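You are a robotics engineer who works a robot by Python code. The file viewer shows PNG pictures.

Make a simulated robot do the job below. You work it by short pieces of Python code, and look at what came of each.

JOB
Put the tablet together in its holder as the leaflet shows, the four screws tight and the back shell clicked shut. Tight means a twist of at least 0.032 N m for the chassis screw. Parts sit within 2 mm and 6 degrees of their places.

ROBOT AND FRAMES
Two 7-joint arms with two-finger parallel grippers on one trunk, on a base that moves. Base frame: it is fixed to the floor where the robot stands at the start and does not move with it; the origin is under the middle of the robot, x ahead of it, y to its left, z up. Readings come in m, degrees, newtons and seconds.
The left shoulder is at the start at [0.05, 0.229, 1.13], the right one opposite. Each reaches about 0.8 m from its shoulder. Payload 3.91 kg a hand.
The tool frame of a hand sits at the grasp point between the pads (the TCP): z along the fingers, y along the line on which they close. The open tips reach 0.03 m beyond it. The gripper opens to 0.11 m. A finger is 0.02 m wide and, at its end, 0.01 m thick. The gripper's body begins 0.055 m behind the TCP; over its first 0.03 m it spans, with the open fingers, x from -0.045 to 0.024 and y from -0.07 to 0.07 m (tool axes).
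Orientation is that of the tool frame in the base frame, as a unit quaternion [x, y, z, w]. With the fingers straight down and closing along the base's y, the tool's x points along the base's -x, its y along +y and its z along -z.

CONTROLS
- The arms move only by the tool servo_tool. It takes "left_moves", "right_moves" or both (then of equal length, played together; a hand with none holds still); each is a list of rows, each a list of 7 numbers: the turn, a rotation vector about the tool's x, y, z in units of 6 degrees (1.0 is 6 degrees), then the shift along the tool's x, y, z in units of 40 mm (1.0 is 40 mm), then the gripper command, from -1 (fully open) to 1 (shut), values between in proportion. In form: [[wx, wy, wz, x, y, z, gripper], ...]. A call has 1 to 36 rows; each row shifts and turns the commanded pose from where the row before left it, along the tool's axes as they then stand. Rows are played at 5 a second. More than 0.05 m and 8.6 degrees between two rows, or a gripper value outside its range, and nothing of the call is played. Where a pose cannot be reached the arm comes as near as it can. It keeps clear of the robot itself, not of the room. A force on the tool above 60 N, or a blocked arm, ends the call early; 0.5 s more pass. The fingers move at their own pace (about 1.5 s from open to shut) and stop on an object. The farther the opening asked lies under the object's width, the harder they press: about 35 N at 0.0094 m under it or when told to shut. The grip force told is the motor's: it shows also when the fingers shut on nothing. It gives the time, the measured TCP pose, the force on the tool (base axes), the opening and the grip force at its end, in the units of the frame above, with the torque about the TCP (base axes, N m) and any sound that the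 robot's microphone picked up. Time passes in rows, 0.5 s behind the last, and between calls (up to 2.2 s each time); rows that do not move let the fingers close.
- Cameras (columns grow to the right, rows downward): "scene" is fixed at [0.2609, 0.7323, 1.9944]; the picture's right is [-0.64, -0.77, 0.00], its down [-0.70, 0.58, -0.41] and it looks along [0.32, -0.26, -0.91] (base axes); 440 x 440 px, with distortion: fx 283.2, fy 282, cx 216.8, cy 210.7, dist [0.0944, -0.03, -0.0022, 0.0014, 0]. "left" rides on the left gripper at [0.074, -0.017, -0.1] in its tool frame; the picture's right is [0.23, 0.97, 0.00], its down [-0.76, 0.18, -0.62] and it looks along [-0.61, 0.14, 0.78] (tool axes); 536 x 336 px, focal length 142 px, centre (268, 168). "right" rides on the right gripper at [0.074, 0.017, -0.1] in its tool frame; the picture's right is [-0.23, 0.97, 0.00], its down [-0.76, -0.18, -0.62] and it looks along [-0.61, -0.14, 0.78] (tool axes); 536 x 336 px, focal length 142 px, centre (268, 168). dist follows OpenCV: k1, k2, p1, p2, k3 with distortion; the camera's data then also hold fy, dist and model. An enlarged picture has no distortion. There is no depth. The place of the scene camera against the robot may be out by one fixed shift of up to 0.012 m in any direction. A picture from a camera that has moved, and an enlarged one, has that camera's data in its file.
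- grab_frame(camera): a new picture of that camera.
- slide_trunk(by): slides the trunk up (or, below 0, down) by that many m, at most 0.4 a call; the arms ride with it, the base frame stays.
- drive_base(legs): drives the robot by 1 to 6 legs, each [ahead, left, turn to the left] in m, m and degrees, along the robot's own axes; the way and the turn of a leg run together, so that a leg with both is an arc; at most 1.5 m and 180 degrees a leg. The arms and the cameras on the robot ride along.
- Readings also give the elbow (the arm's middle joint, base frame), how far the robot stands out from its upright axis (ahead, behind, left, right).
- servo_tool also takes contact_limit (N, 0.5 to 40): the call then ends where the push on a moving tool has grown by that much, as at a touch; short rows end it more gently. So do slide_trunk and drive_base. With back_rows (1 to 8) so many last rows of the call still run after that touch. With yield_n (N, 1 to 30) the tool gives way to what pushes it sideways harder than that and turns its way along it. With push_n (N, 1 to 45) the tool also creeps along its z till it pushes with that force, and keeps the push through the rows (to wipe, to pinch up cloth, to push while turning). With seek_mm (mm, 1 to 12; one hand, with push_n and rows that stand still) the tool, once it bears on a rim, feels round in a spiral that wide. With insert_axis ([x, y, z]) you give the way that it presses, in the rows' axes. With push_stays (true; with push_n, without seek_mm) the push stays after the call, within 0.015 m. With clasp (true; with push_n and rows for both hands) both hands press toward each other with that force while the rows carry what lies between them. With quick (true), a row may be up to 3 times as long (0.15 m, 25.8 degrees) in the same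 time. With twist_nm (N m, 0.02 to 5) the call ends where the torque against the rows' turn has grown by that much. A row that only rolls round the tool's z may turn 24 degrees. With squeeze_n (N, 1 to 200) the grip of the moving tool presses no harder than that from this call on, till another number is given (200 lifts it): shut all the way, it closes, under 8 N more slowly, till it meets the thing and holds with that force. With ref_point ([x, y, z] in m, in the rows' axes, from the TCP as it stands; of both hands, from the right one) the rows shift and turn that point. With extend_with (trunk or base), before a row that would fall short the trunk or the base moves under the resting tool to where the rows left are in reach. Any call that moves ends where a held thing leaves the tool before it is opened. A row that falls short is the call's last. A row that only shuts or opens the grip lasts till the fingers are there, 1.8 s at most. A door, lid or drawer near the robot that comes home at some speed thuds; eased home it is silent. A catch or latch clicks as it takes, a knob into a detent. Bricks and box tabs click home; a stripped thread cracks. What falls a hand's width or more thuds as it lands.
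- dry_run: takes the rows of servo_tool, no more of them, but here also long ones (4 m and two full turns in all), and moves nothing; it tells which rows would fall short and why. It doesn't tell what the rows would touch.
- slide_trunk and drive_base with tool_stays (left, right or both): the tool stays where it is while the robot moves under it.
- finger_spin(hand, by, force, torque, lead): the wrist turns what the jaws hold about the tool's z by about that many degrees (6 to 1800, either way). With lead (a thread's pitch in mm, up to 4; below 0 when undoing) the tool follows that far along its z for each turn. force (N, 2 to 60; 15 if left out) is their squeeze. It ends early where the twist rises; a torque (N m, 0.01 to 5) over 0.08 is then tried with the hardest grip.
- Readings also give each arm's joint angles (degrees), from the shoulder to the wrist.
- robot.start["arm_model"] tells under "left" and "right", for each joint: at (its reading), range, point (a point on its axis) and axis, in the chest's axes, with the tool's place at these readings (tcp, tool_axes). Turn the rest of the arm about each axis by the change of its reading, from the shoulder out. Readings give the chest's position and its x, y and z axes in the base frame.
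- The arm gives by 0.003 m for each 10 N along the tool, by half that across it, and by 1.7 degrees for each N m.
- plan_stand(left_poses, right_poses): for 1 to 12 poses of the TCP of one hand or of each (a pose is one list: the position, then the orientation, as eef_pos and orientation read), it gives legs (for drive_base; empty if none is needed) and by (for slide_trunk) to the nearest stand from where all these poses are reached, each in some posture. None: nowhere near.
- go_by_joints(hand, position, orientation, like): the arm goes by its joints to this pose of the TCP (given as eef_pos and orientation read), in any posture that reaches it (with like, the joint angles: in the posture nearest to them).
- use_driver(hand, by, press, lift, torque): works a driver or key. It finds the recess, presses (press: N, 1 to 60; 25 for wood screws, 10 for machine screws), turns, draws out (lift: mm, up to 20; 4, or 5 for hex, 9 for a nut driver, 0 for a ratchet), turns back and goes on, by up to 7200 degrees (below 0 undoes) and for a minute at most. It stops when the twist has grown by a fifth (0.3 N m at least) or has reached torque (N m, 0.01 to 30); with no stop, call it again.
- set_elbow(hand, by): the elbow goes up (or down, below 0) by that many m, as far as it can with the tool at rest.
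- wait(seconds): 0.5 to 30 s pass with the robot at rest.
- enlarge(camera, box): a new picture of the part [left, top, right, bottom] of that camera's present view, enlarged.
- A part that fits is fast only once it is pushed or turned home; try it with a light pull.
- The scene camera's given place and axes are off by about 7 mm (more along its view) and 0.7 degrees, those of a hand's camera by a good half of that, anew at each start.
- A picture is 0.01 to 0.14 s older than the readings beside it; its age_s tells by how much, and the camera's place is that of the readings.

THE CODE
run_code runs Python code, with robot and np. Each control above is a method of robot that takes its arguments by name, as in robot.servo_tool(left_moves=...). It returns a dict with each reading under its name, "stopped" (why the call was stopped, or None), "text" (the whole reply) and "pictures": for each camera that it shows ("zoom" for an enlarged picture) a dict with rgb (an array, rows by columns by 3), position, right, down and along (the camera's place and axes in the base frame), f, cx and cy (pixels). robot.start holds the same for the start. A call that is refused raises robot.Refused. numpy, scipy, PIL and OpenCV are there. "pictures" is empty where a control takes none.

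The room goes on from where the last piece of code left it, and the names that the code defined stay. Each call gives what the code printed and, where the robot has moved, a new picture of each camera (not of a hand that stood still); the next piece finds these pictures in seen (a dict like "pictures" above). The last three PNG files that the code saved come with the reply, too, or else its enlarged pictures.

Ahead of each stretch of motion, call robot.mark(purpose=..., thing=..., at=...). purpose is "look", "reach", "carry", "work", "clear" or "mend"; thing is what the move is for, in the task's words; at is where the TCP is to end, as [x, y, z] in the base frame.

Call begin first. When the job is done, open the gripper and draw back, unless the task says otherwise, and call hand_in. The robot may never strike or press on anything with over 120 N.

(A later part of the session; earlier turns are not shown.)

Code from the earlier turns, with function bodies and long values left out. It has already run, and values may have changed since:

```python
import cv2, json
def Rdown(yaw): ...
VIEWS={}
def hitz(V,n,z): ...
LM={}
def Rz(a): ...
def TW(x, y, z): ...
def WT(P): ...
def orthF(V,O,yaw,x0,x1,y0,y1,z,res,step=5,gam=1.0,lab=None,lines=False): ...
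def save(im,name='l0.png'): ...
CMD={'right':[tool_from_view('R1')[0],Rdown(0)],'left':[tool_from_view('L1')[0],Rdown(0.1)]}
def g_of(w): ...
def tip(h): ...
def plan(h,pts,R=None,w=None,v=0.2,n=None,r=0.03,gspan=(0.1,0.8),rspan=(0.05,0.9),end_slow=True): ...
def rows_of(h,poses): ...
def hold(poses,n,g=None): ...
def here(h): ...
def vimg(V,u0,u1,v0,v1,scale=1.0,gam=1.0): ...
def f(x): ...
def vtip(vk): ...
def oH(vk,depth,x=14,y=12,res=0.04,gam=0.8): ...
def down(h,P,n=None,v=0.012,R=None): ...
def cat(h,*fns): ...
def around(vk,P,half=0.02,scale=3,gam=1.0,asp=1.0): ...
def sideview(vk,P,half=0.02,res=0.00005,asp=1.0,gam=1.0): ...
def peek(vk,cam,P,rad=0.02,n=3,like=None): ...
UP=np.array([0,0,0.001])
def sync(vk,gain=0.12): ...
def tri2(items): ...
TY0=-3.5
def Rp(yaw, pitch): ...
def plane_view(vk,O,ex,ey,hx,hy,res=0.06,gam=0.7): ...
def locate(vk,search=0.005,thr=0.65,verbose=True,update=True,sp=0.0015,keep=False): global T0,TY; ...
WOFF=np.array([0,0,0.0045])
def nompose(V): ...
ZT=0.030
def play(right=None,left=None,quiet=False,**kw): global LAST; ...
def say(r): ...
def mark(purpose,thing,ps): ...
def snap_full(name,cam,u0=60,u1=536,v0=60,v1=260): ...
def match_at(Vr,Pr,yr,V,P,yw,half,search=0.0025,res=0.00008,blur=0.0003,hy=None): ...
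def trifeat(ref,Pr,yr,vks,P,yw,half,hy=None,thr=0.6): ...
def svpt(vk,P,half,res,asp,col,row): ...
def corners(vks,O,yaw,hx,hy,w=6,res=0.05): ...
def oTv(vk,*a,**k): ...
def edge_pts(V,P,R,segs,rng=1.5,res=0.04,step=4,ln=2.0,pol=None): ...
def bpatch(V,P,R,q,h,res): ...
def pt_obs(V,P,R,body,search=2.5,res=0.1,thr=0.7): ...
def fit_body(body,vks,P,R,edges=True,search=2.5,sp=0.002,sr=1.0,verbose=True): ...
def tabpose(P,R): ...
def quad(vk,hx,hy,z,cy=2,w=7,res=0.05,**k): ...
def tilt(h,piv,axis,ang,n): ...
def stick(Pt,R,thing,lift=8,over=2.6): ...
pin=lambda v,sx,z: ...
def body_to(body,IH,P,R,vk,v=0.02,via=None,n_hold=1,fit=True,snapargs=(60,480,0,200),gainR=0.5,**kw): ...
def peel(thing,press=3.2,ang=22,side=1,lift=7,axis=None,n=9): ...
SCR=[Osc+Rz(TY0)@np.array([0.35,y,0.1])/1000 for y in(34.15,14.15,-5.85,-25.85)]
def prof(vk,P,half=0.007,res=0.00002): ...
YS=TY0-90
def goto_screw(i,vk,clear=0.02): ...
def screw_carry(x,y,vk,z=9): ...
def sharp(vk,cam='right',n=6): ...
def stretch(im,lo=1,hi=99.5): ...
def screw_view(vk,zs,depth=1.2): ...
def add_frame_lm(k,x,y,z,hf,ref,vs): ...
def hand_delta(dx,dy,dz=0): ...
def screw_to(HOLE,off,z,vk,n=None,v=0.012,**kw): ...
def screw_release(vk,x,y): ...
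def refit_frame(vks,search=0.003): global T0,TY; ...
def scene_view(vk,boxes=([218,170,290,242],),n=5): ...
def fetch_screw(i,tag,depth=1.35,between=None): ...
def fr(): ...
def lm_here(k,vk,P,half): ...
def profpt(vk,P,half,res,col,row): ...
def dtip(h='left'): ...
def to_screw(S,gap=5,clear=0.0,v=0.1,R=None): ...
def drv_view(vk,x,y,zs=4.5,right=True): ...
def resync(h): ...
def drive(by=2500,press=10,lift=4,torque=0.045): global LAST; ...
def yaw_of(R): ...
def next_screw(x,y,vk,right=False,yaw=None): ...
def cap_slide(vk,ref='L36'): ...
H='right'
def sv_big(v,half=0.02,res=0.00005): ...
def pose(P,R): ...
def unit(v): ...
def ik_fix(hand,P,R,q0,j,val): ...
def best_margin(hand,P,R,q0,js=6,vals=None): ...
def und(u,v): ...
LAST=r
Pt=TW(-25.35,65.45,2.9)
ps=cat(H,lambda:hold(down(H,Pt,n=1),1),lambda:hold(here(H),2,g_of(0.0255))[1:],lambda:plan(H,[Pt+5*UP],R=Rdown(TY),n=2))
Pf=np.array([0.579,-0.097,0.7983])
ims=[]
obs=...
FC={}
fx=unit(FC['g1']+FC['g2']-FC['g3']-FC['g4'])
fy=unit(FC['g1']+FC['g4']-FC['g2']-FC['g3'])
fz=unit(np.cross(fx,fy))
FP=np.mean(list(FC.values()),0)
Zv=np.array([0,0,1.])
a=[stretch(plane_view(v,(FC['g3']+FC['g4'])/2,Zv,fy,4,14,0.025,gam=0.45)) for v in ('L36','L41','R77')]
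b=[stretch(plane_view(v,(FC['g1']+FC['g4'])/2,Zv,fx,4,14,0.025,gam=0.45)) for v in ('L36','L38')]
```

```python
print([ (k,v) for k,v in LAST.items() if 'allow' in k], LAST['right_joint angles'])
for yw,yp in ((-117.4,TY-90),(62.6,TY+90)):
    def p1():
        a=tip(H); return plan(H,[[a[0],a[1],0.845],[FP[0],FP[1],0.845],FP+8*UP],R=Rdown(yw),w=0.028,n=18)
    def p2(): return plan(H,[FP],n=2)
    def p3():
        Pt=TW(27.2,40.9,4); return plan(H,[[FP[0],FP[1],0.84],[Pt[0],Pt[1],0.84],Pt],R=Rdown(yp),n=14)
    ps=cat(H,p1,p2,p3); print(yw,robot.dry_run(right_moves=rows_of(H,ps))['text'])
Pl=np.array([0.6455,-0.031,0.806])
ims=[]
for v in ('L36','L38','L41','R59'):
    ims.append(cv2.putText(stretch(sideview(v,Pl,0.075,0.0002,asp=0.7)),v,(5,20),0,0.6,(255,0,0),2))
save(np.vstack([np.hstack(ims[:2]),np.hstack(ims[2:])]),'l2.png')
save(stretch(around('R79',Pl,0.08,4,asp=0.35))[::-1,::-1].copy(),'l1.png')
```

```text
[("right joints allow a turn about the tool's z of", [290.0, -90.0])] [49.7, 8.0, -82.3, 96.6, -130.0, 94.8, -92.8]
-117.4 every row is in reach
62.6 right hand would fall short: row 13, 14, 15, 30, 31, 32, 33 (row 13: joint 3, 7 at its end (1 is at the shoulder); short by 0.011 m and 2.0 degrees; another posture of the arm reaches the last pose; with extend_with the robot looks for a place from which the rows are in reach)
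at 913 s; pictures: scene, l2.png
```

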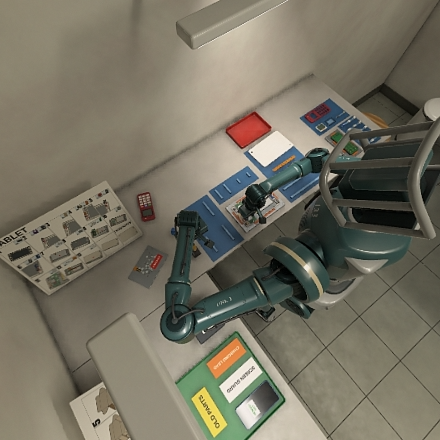

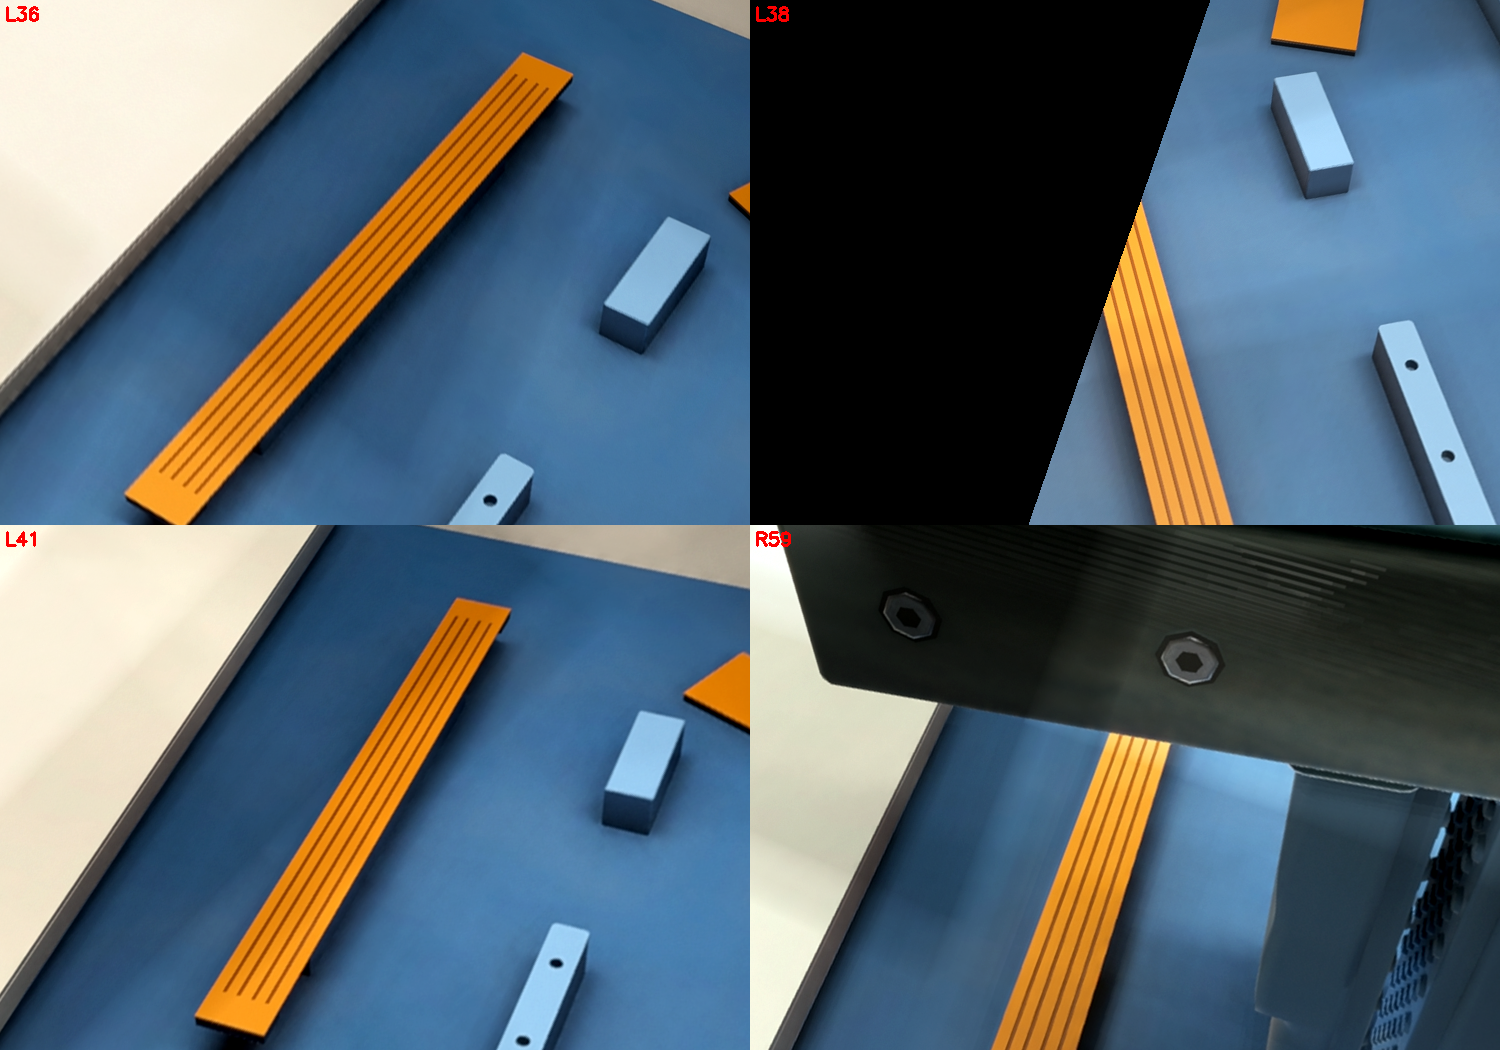

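```python
YF=-117.4
a=tip(H); ps=hold(plan(H,[[a[0],a[1],0.845],[FP[0],FP[1],0.845],FP+8*UP],R=Rdown(YF),w=0.027,v=0.18,r=0.035,rspan=(0.08,0.88)),1)
d=robot.dry_run(right_moves=rows_of(H,ps)); print(len(ps),d['text']); assert 'every row' in d['text']
mark('reach','short flex cable (step 12)',ps); r=play(ps); print(r['right_joint angles'],r['right_elbow'])
snap_full('R87','right',0,536,0,230); locate('R87',update=False); sync('R87',0.3); print((tip(H)-FP)@Rz(YF)*1000)
peek('Rs3','right',FP,0.025,like='R87',n=4)
save(stretch(orthF(VIEWS['Rs3'],FP,YF,-18,18,-18,18,0,0.05)))
save(vimg(VIEWS['R87'],0,536,0,230,0.5),'l1.png')
```

```text
35 every row is in reach
right t 920.4 tip [579.1 -96.9 806.4] read-cmd [-0.4 -1.5  0.2] [0.  0.4 0.2] F [-0.6, 0.3, 0.2] T [0.0, -0.02, -0.04] w 0.0267 gf 0.1
[23.5, 64.7, -46.2, 106.8, -118.4, 79.2, -28.4] [0.33, -0.2498, 1.1001]
R87 6 lm med 0.86 bad ['g4'] adj [-0.08 -0.05 -0.02] [1.5 1.2 0.7] frame 0 [0. 0.] 0.0 
sync right [ 1.01 -0.68  0.38] [-0.22  0.42  0.21]
[0.13919726 1.21522282 8.37812168]
at 920 s; pictures: scene, right, l0.png, l1.png
```

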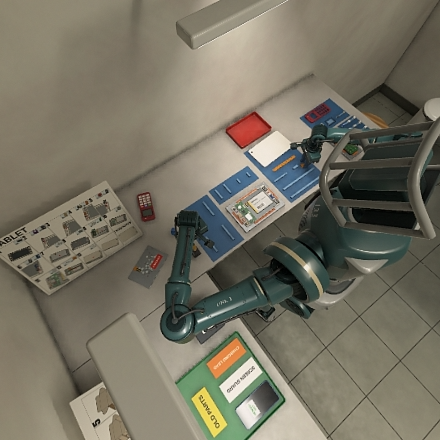

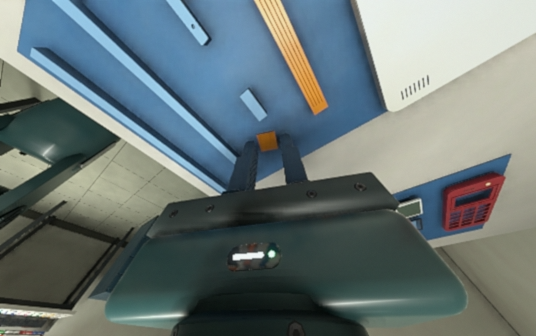

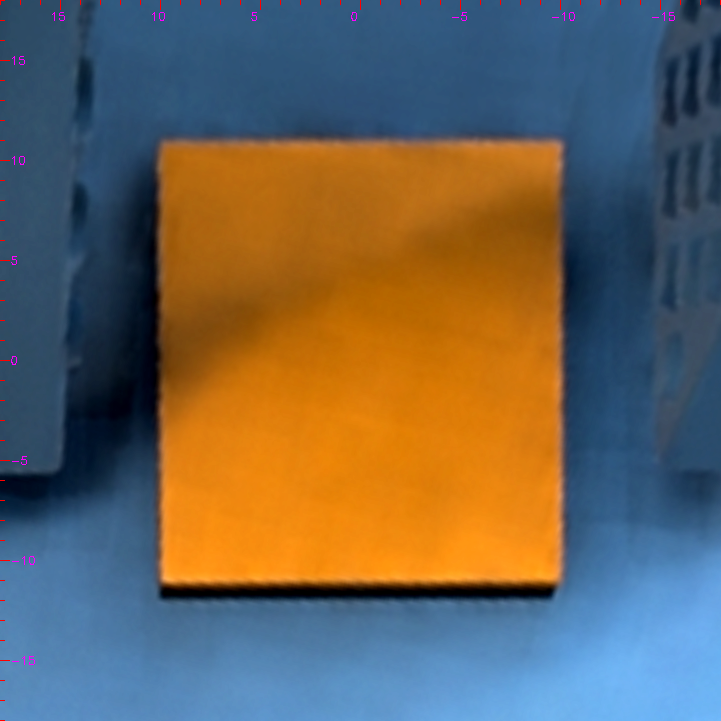

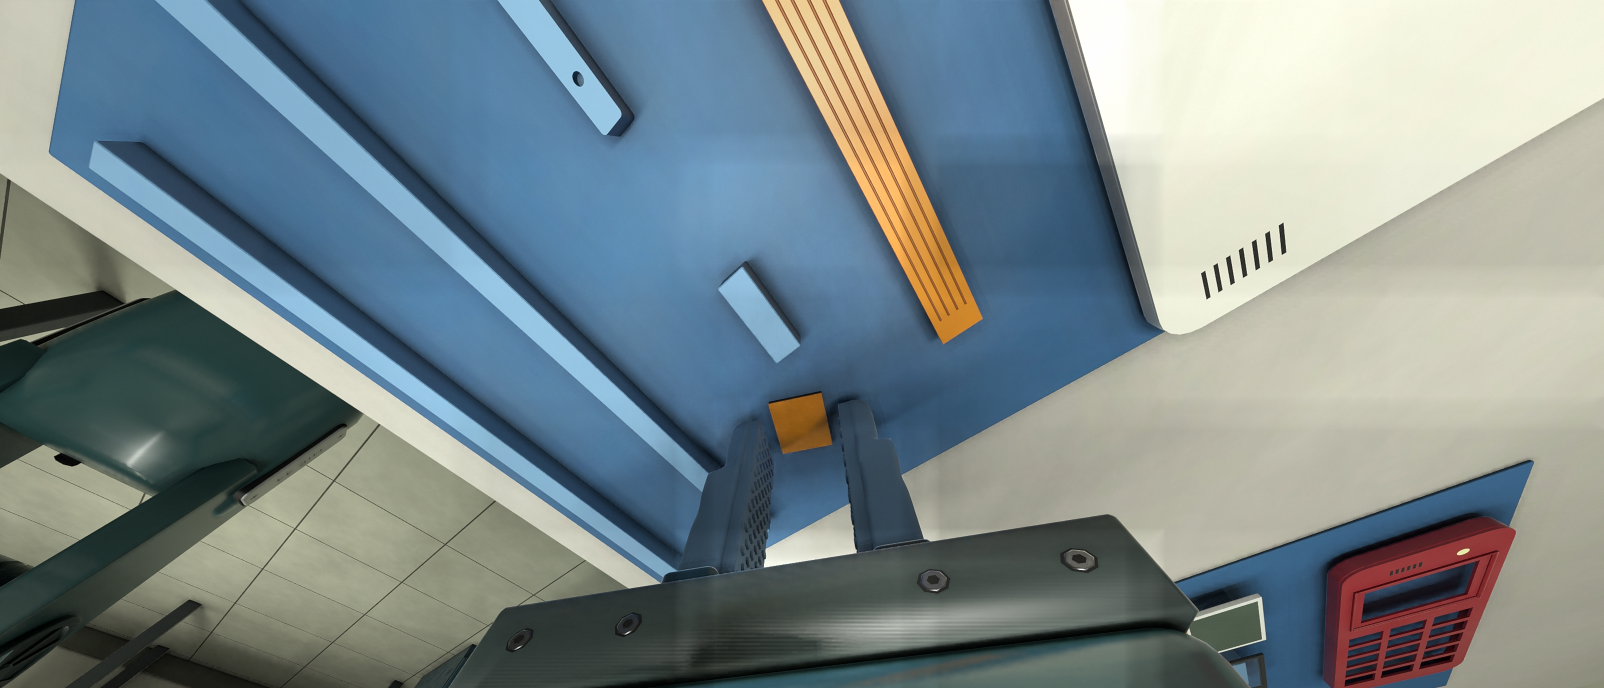

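```python
V=VIEWS['R87']
def pix(vk,u,v,z,u0=0,v0=0,scale=0.5):
    # pixel of vimg(...,scale=0.5) -> world point on height z
    return hitz(VIEWS[vk],np.array([(u0+u*536/1604-268)/142,(v0+v*536/1604-168)/142]),z)
for k,(u,v,z,hf) in {'rh3':(578,78,0.8063,0.003),'blkA':(733,280,0.8063,0.005),'blkB':(787,350,0.8063,0.005),'rAend':(97,160,0.8063,0.005),'matN':(50,152,0.7957,0.005),'srend':(613,125,0.8063,0.005)}.items():
    P=pix('R87',u,v,z); lm_here(k,'R87',P,hf); print(k,(P*1000).round(1),end='; ')
print(SCR[3])
for k in ('g1','g2','g3','g4'): LM[k]['gone']=True
ps=hold(plan(H,[FP+4*UP,FP-1.8*UP],R=Rdown(YF),n=4,r=0.002,w=0.025,gspan=(0,0.5)),1); mark('reach','short flex cable (step 12)',ps); r=play(ps,contact_limit=2.0)
if r['stopped']: resync(H)
snap_full('R88','right',0,536,0,230); locate('R88',update=False); sync('R88',0.2); print((tip(H)-FP)@Rz(YF)*1000)
peek('Rs3','right',FP,0.025,like='R88',n=4); save(stretch(oH('Rs3',0.7,18,18,0.05)))
```

```text
rh3 [599.9   7.2 806.3]; blkA [597.  -45.  806.3]; blkB [595.7 -70.4 806.3]; rAend [493.3  77.5 806.3]; matN [475.3  94.8 795.7]; srend [599.1  -2.7 806.3]; [0.59977124 0.00717685 0.8091    ]
right t 922.2 tip [579.1 -96.9 796.6] read-cmd [-0.5 -0.5  1.3] [-0.1  0.1  0.2] F [0.0, 0.2, 0.2] T [-0.03, 0.0, 0.0] w 0.0269 gf 0.5
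>> stopped in row 5 (right hand): the force on the tool changed by as much as was asked; the commanded pose now lies on the row's line, as far along as the tool got
R88 7 lm med 0.68 bad [] adj [-0.05 -0.04 -0.01] [1.5 1.  0.5] frame 0 [0. 0.] 0.0 
sync right [ 0.41  1.16 -0.36] [0.04 0.01 0.02]
[-0.44145836 -0.4134832  -0.89301498]
at 922 s; pictures: scene, right, l0.png
```

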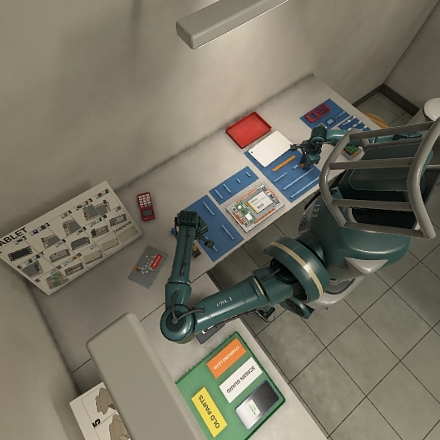

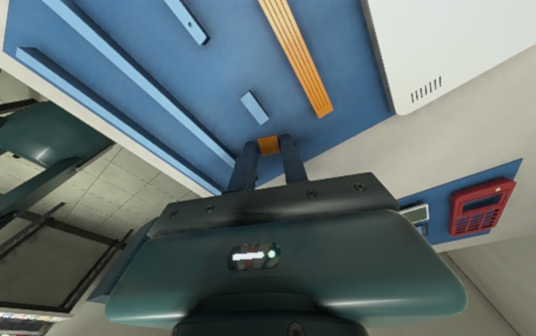

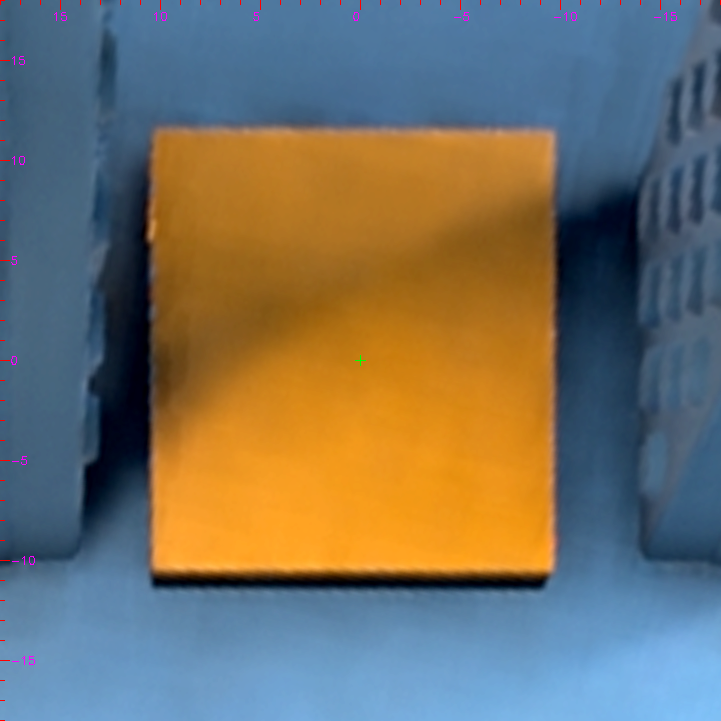

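```python
ps=hold(here(H),2,1.0)[1:]; r=play(ps,squeeze_n=8)
assert 0.018<r['right_width']<0.022
a=tip(H); Pt=TW(27.2,41.2,11)
ps=cat(H,lambda:plan(H,[a+8*UP],n=3),lambda:hold(plan(H,[[a[0],a[1],0.842],[Pt[0],Pt[1],0.842],Pt],R=Rdown(TY-90),v=0.17,r=0.03),1))
d=robot.dry_run(right_moves=rows_of(H,ps)); print(len(ps),d['text']); assert 'every row' in d['text']
mark('carry','short flex cable (step 12)',ps); r=play(ps)
snap_full('R89','right',0,536,0,230); locate('R89'); sync('R89',0.3); print(WT(tip(H)))
peek('Rs3','right',tip(H)-4*UP,0.03,like='R89',n=4); peek('Lx','left',TW(27.2,41,6),0.03,like='L61',n=6)
save(np.hstack([stretch(oH('Rs3',0.8,20,18,0.06)),stretch(oTv('Rs3',7.2,47.2,23,59,2.65,0.06))]))
save(stretch(plane_view('Lx',TW(27.2,52,2.65),np.array([0,0,1.]),Rz(TY)[:,0],16,24,0.04)),'l1.png')
```

```text
right t 923.1 tip [579.  -96.3 797.5] read-cmd [-0.5 -1.1  0.4] [ 0.1  0.1 -0. ] F [0.5, 1.0, 0.8] T [-0.01, 0.01, 0.02] w 0.02 gf 6.9
22 every row is in reach
right t 927.6 tip [597.7 272.  822.1] read-cmd [ 0.1 -1.1  0.9] [-0.  -0.2 -0.3] F [0.7, -0.3, 0.8] T [-0.03, 0.0, 0.0] w 0.02 gf 7.2
R89 9 lm med 0.42 bad [] adj [-0.06 -0.14 -0.01] [0.7 1.9 0.8] frame 4 [-0.09 -0.22] 0.08 updated
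sync right [ 0.7  -0.07  1.37] [-0.12 -0.17 -0.33]
[28.03841564 41.35374564 12.37219067]
at 928 s; pictures: scene, right, l0.png, l1.png
```

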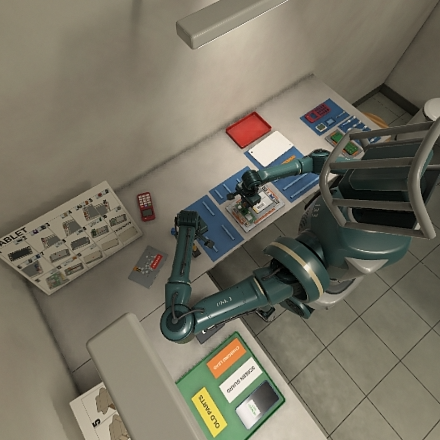

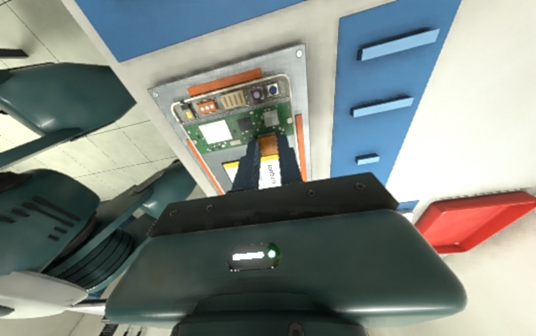

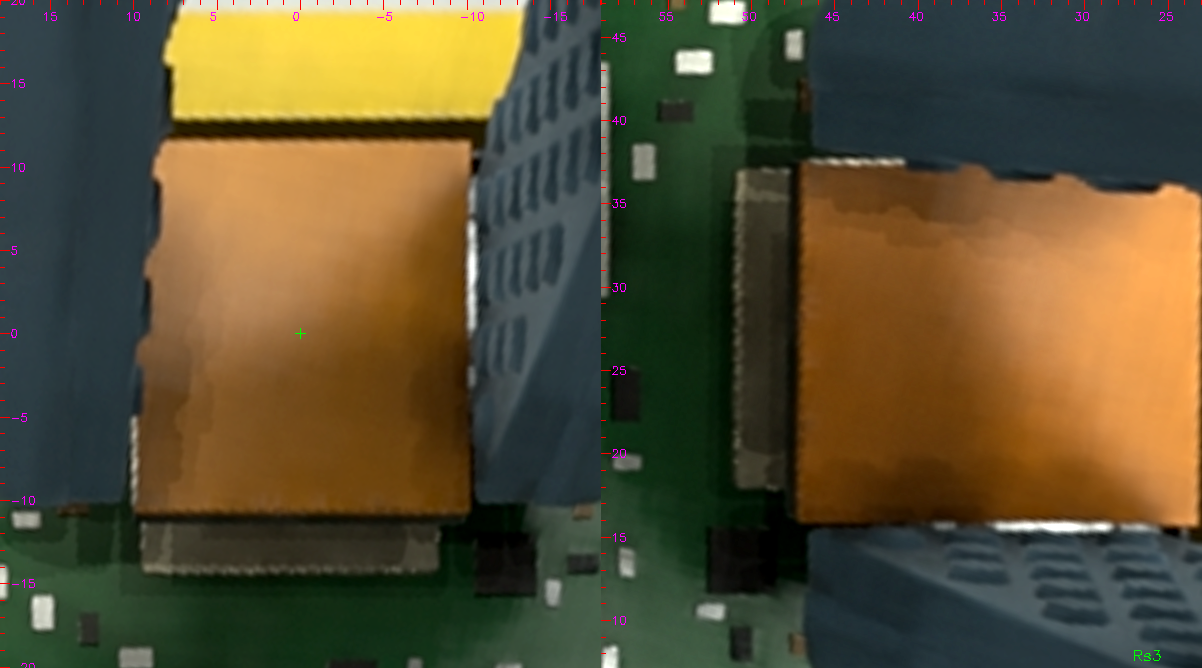

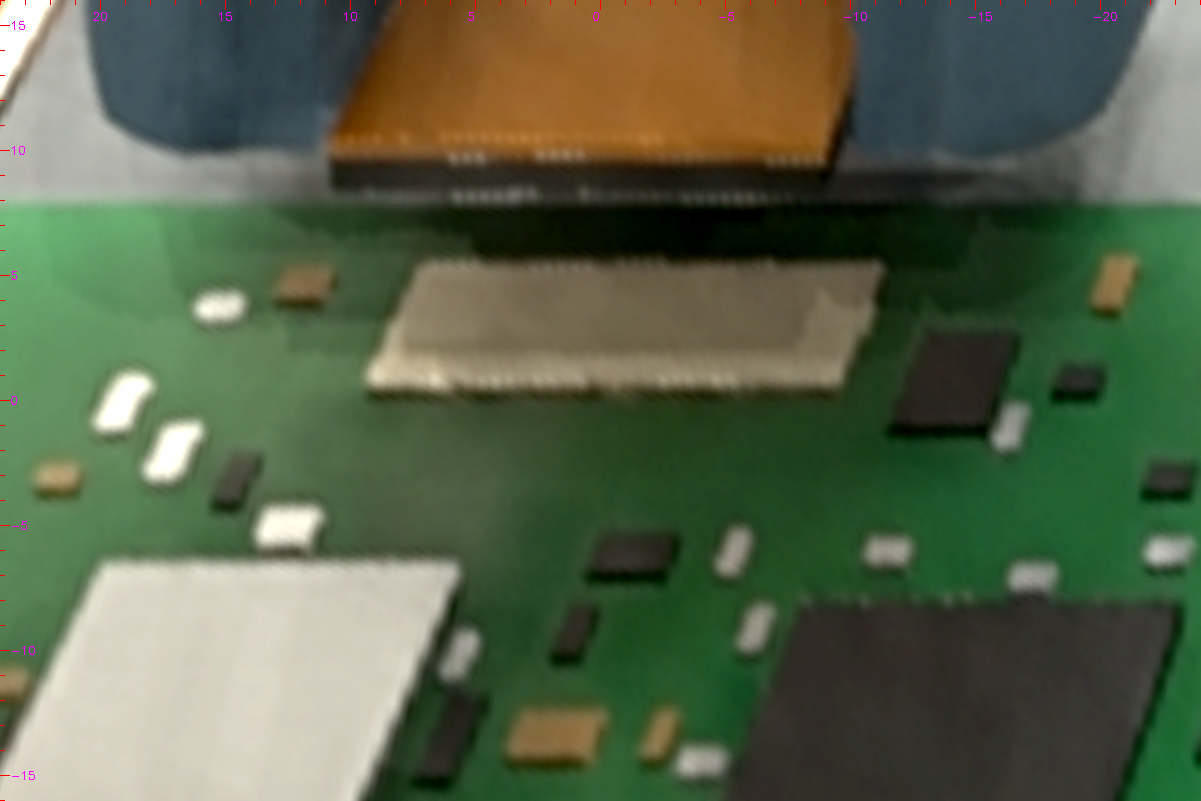

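```python
Pt=TW(27.5,41.4,3.4)
ps=hold(plan(H,[Pt+4*UP,Pt],R=Rp(TY-90,-1.0),n=4,r=0.002,rspan=(0,0.5)),1); mark('carry','short flex cable (step 12)',ps); r=play(ps,contact_limit=2.5)
if r['stopped']: resync(H)
snap_full('R90','right',0,536,0,230); locate('R90'); sync('R90',0.2); print(WT(tip(H)))
peek('Rs3','right',tip(H),0.03,like='R90',n=4); peek('Lx','left',TW(27.2,41,6),0.03,like='L61',n=6)
save(np.hstack([stretch(oH('Rs3',0.8,20,18,0.06)),stretch(oTv('Rs3',7.2,47.2,23,59,4.4,0.06))]))
save(stretch(plane_view('Lx',TW(27.2,52,2.65),np.array([0,0,1.]),Rz(TY)[:,0],10,24,0.04)),'l1.png')
```

```text
right t 928.8 tip [597.9 272.  814.5] read-cmd [-0.9 -0.2  0.4] [ 0.1 -0.1 -0.1] F [0.5, 0.1, 0.4] T [-0.06, 0.02, 0.0] w 0.02 gf 6.5
>> heard: snap
R90 9 lm med 0.4 bad [] adj [-0.06 -0.12 -0.01] [0.5 1.4 0.3] frame 4 [-0.05  0.01] 0.03 updated
sync right [ 0.02 -0.13  0.88] [-0.08 -0.1  -0.15]
[27.60299557 41.24797821  4.27686087]
at 929 s; pictures: scene, right, l0.png, l1.png
```

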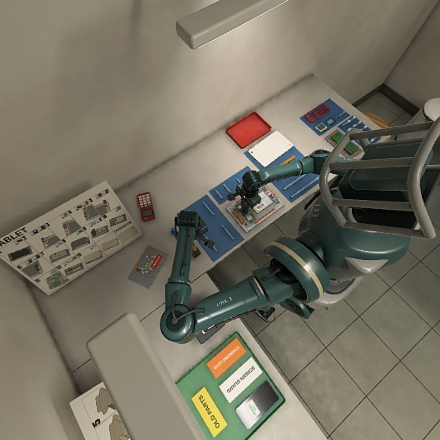

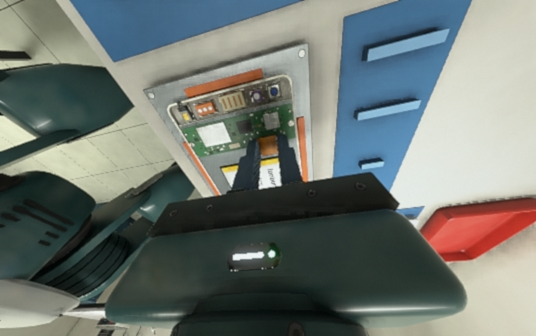

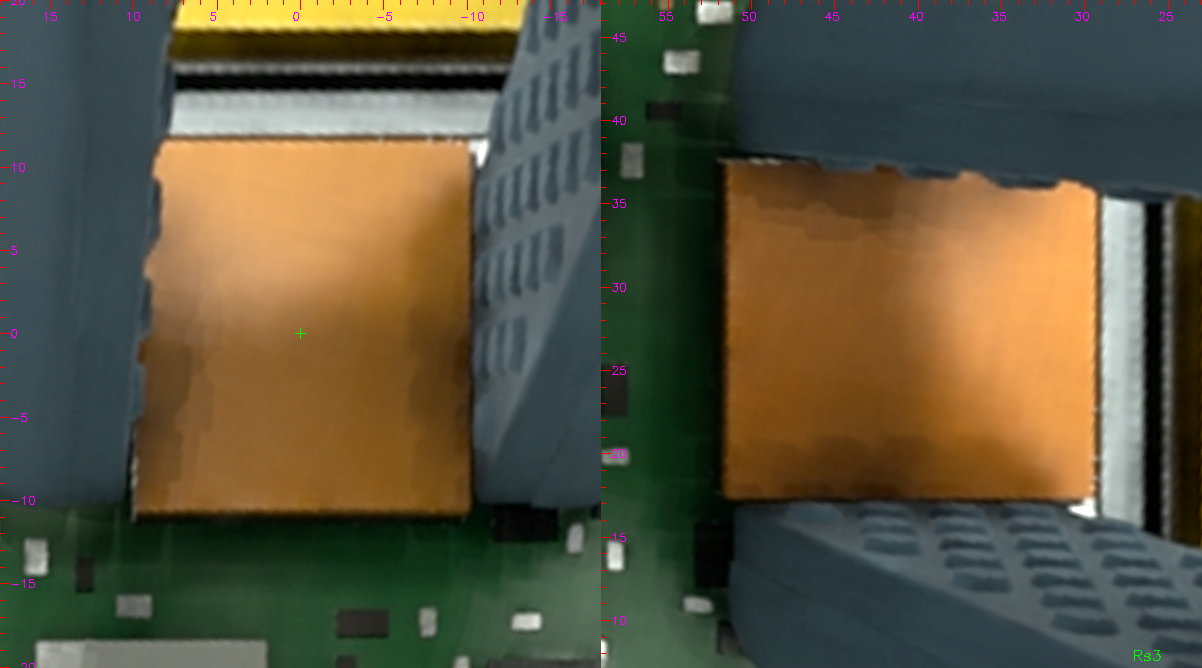

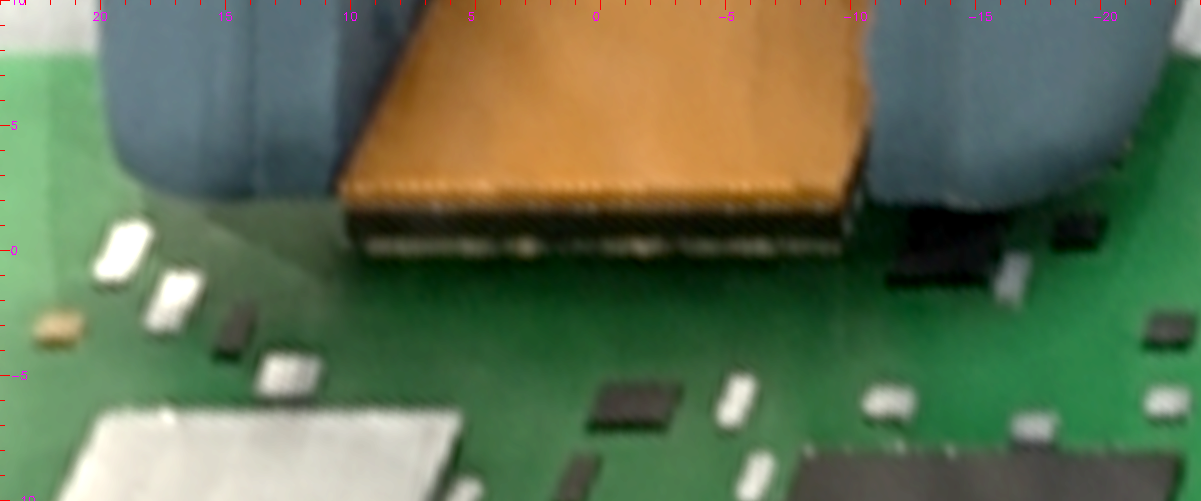

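```python
a=tip(H); top=TW(27.4,40.8,8.5)
ps=cat(H,lambda:hold(here(H),1,g_of(0.0236))[1:],lambda:plan(H,[top],R=Rdown(TY-90),n=2),lambda:hold(here(H),1,g_of(0.002))[1:],lambda:plan(H,[TW(27.4,40.8,6.2)],n=1))
mark('work','short flex cable (step 12)',ps); r=play(ps)
r=play(here(H)*5,push_n=10); print(WT(np.array(r['right_eef_pos'])-WOFF+CMD[H][1][:,2]*ZT))
snap_full('R91','right',0,536,0,230); locate('R91'); print(WT(vtip('R91')[0]))
peek('Lx','left',TW(27.2,41,6),0.03,like='L61',n=6)
save(stretch(plane_view('Lx',TW(27.2,52,2.65),np.array([0,0,1.]),Rz(TY)[:,0],10,24,0.04)),'l1.png')
```

```text
right t 931.8 tip [597.7 271.5 817.3] read-cmd [-0.6 -1.  -0.6] [ 0.3 -0.2 -0.1] F [0.0, 0.5, 2.7] T [-0.08, -0.01, 0.0] w 0.0 gf 0.1
right t 933.0 tip [597.7 271.5 817.3] read-cmd [-0.7 -1.  -0.7] [ 0.4 -0.3  0. ] F [0.1, -0.8, 9.2] T [-0.07, 0.01, -0.01] w 0.0 gf 0.1
[26.75013104 39.80810818  5.49796024]
R91 9 lm med 0.47 bad [] adj [-0.04 -0.16 -0.15] [0.7 2.9 0.6] frame 4 [0.08 0.04] 0.03 updated
[27.15917395 41.61878427  6.14444817]
at 933 s; pictures: scene, right, l1.png
```

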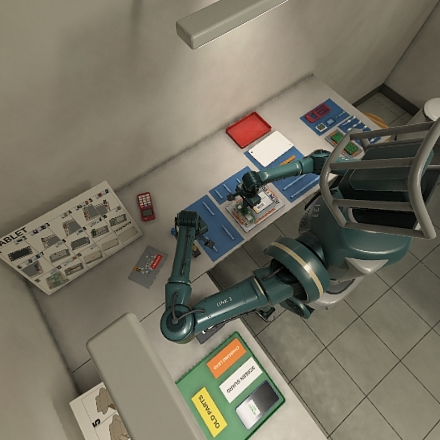

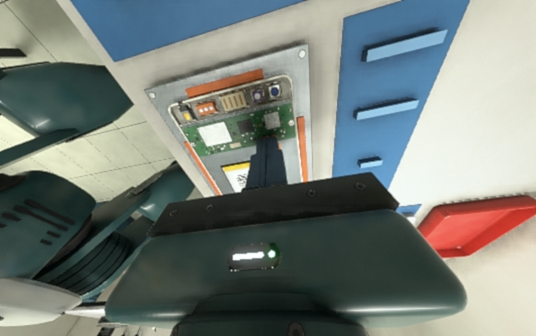

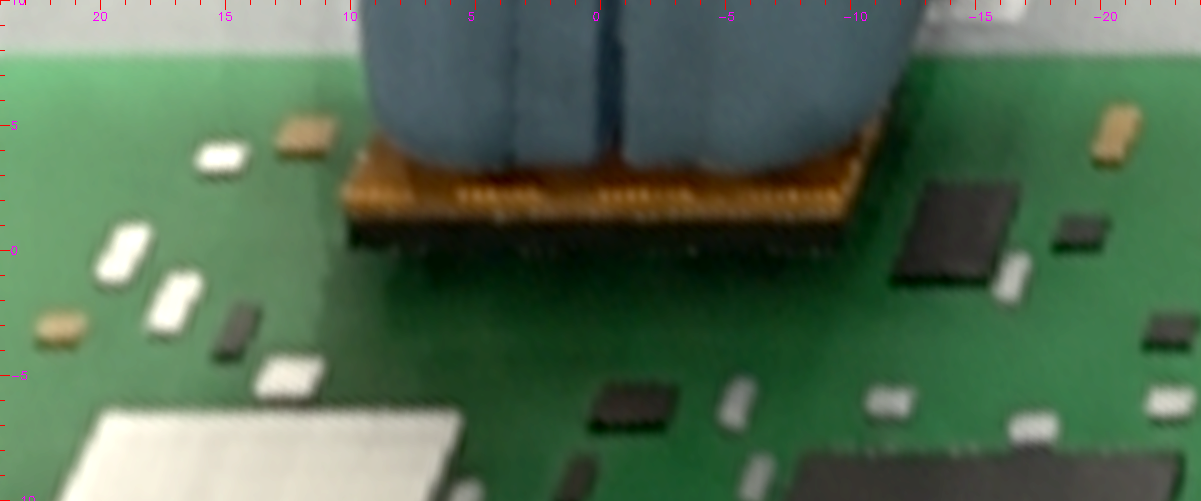

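```python
LF0=(LM['f1']['P']+LM['f2']['P'])/2+Rz(TY0)@np.array([-0.0065,0,0]); print(LF0)
ims=[stretch(orthF(VIEWS[v],LF0,TY0,-10,10,-74,74,0,0.1,step=10)) for v in ('L36','L41','R59','R87','R88')]
save(np.vstack(ims))
e1=Rz(TY0)
ims=[stretch(plane_view(v,LF0-e1[:,0]*0.0065,Zv,e1[:,1],6,74,0.1,gam=0.6)) for v in ('R79','R81','R83','L36','L41')]
ims2=[stretch(np.hstack([plane_view(v,LF0-e1[:,0]*0.0065+e1[:,1]*s*0.062,Zv,e1[:,1],4,12,0.0325,gam=0.6) for s in (1,-1)])) for v in ('R79','R81','L36')]
Wd=min(ims[0].shape[1],ims2[0].shape[1])
save(np.vstack([i[:,:Wd] for i in ims+ims2]),'l1.png')
```

```text
[ 0.64528581 -0.03087196  0.8067676 ]
at 933 s; pictures: l0.png, l1.png
```

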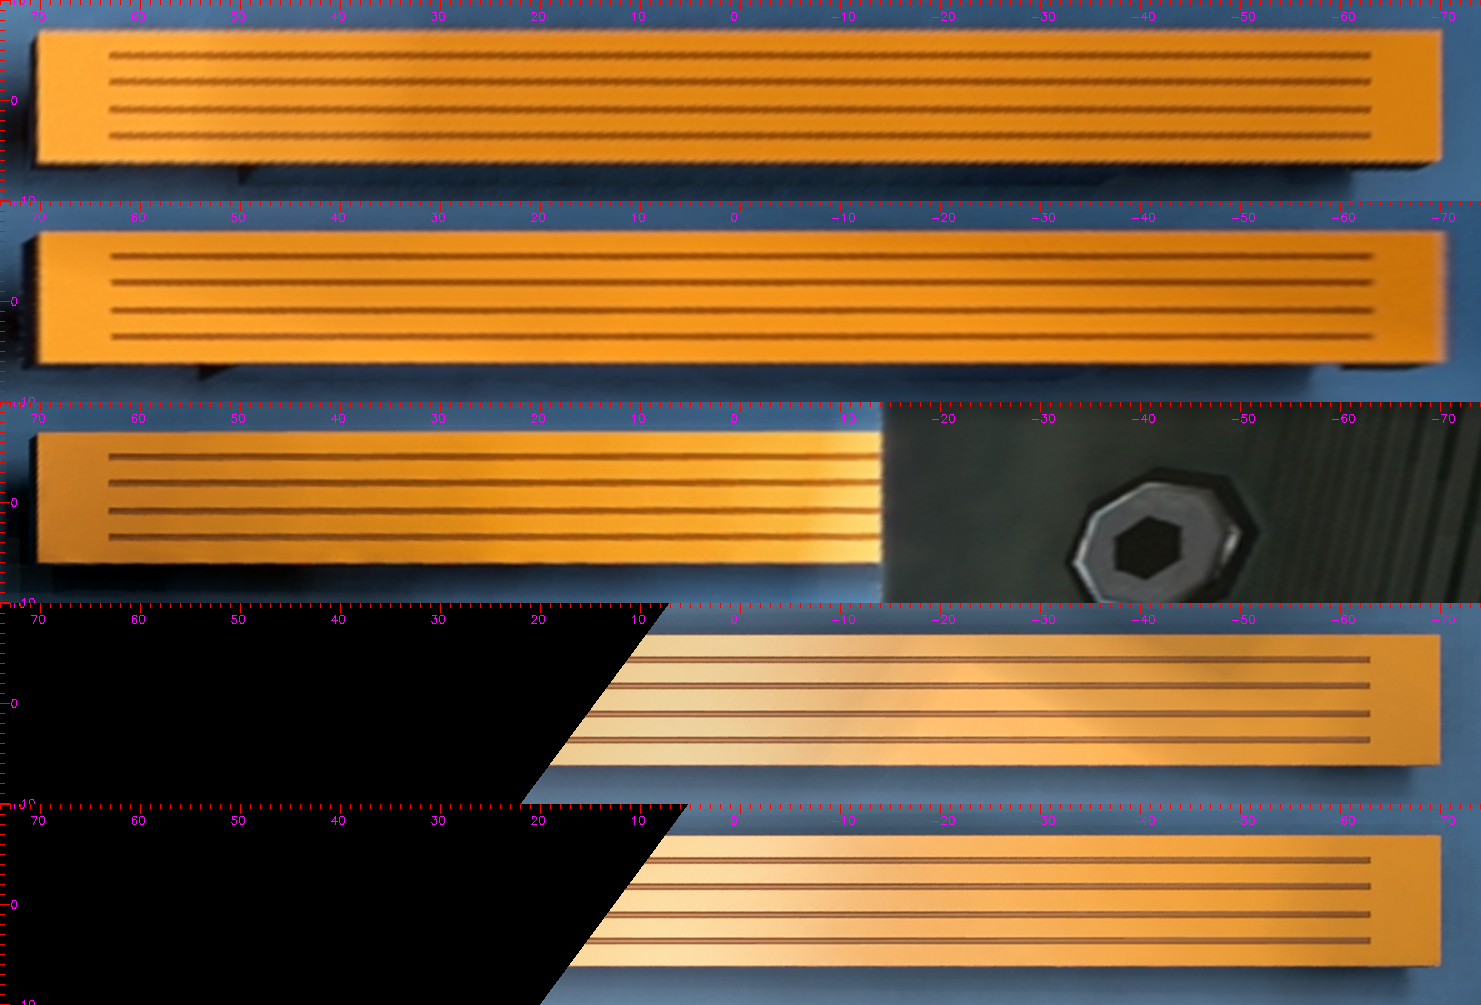

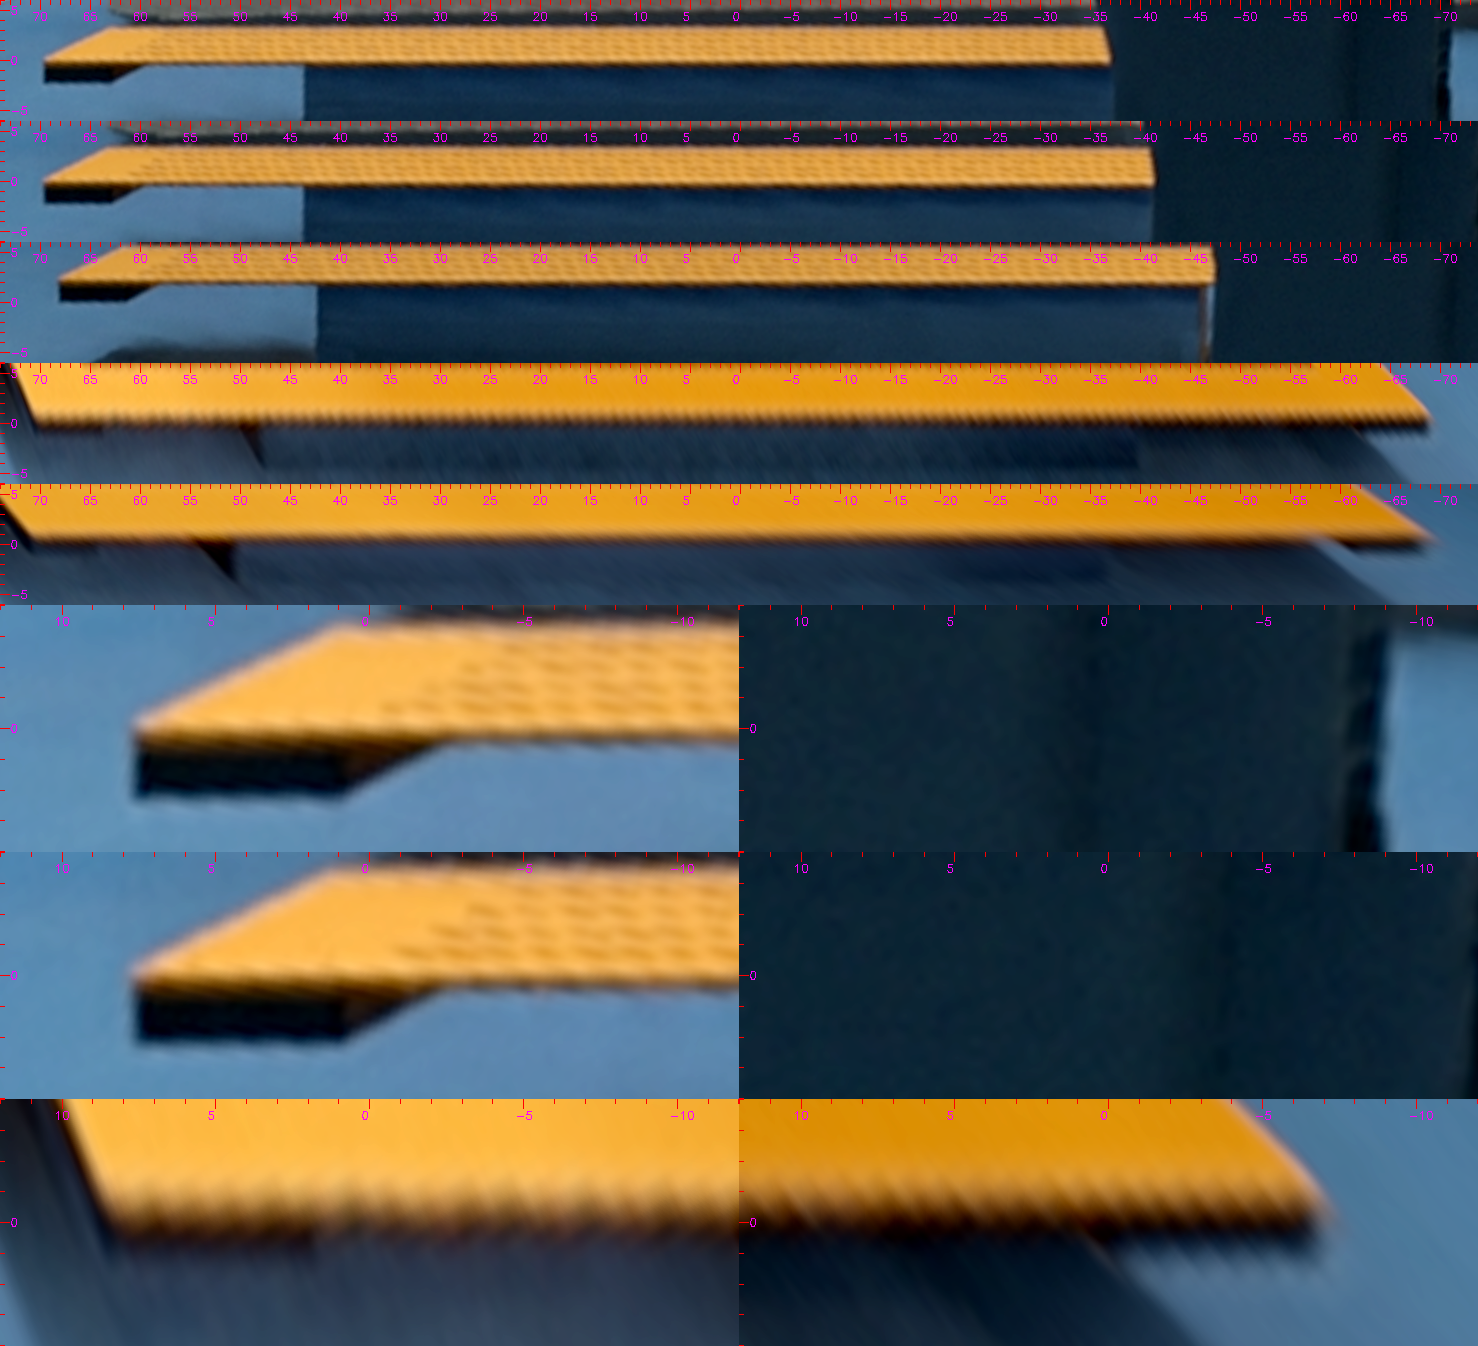

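```python
LFP=LF0+Rz(TY0)@np.array([0.00035,0.0001,0]); 
CMD[H][0]=CMD[H][0]-3*UP
a=tip(H); ps=hold(plan(H,[[a[0],a[1],0.84],[LFP[0],LFP[1],0.84],LFP+7*UP],R=Rdown(YS),w=0.019,v=0.18,r=0.025,gspan=(0.3,0.8)),1)
d=robot.dry_run(right_moves=rows_of(H,ps)); print(len(ps),d['text']); assert 'every row' in d['text']
mark('reach','long flex cable (step 12)',ps); r=play(ps)
snap_full('R92','right',0,536,0,230); locate('R92',update=False); sync('R92',0.3); print((tip(H)-LFP)@Rz(YS)*1000)
save(stretch(orthF(VIEWS['R92'],LFP,TY0,-12,12,-30,76,0,0.07,step=5)))
peek('Lx','left',TW(27.2,41,4),0.02,like='L61',n=6)
save(np.hstack([stretch(oTv('Lx',10,45,24,58,4.45,0.05)),stretch(oTv('Lx',-45,-10,48,82,3.65,0.05))]),'l1.png')
```

```text
16 every row is in reach
right t 936.6 tip [645.6 -30.8 813.8] read-cmd [-0.6 -1.4 -2.5] [ 0.4 -0.1  0.3] F [0.2, -1.2, -0.2] T [-0.01, -0.02, 0.0] w 0.019 gf 0.0
R92 11 lm med 0.81 bad [] adj [-0.08 -0.01 -0.03] [0.5 1.5 1.1] frame 0 [0. 0.] 0.0 
sync right [ 0.45  0.38 -2.83] [0.3  0.15 0.35]
[-0.40866269  0.42578566  4.16961529]
at 937 s; pictures: scene, right, l0.png, l1.png
```

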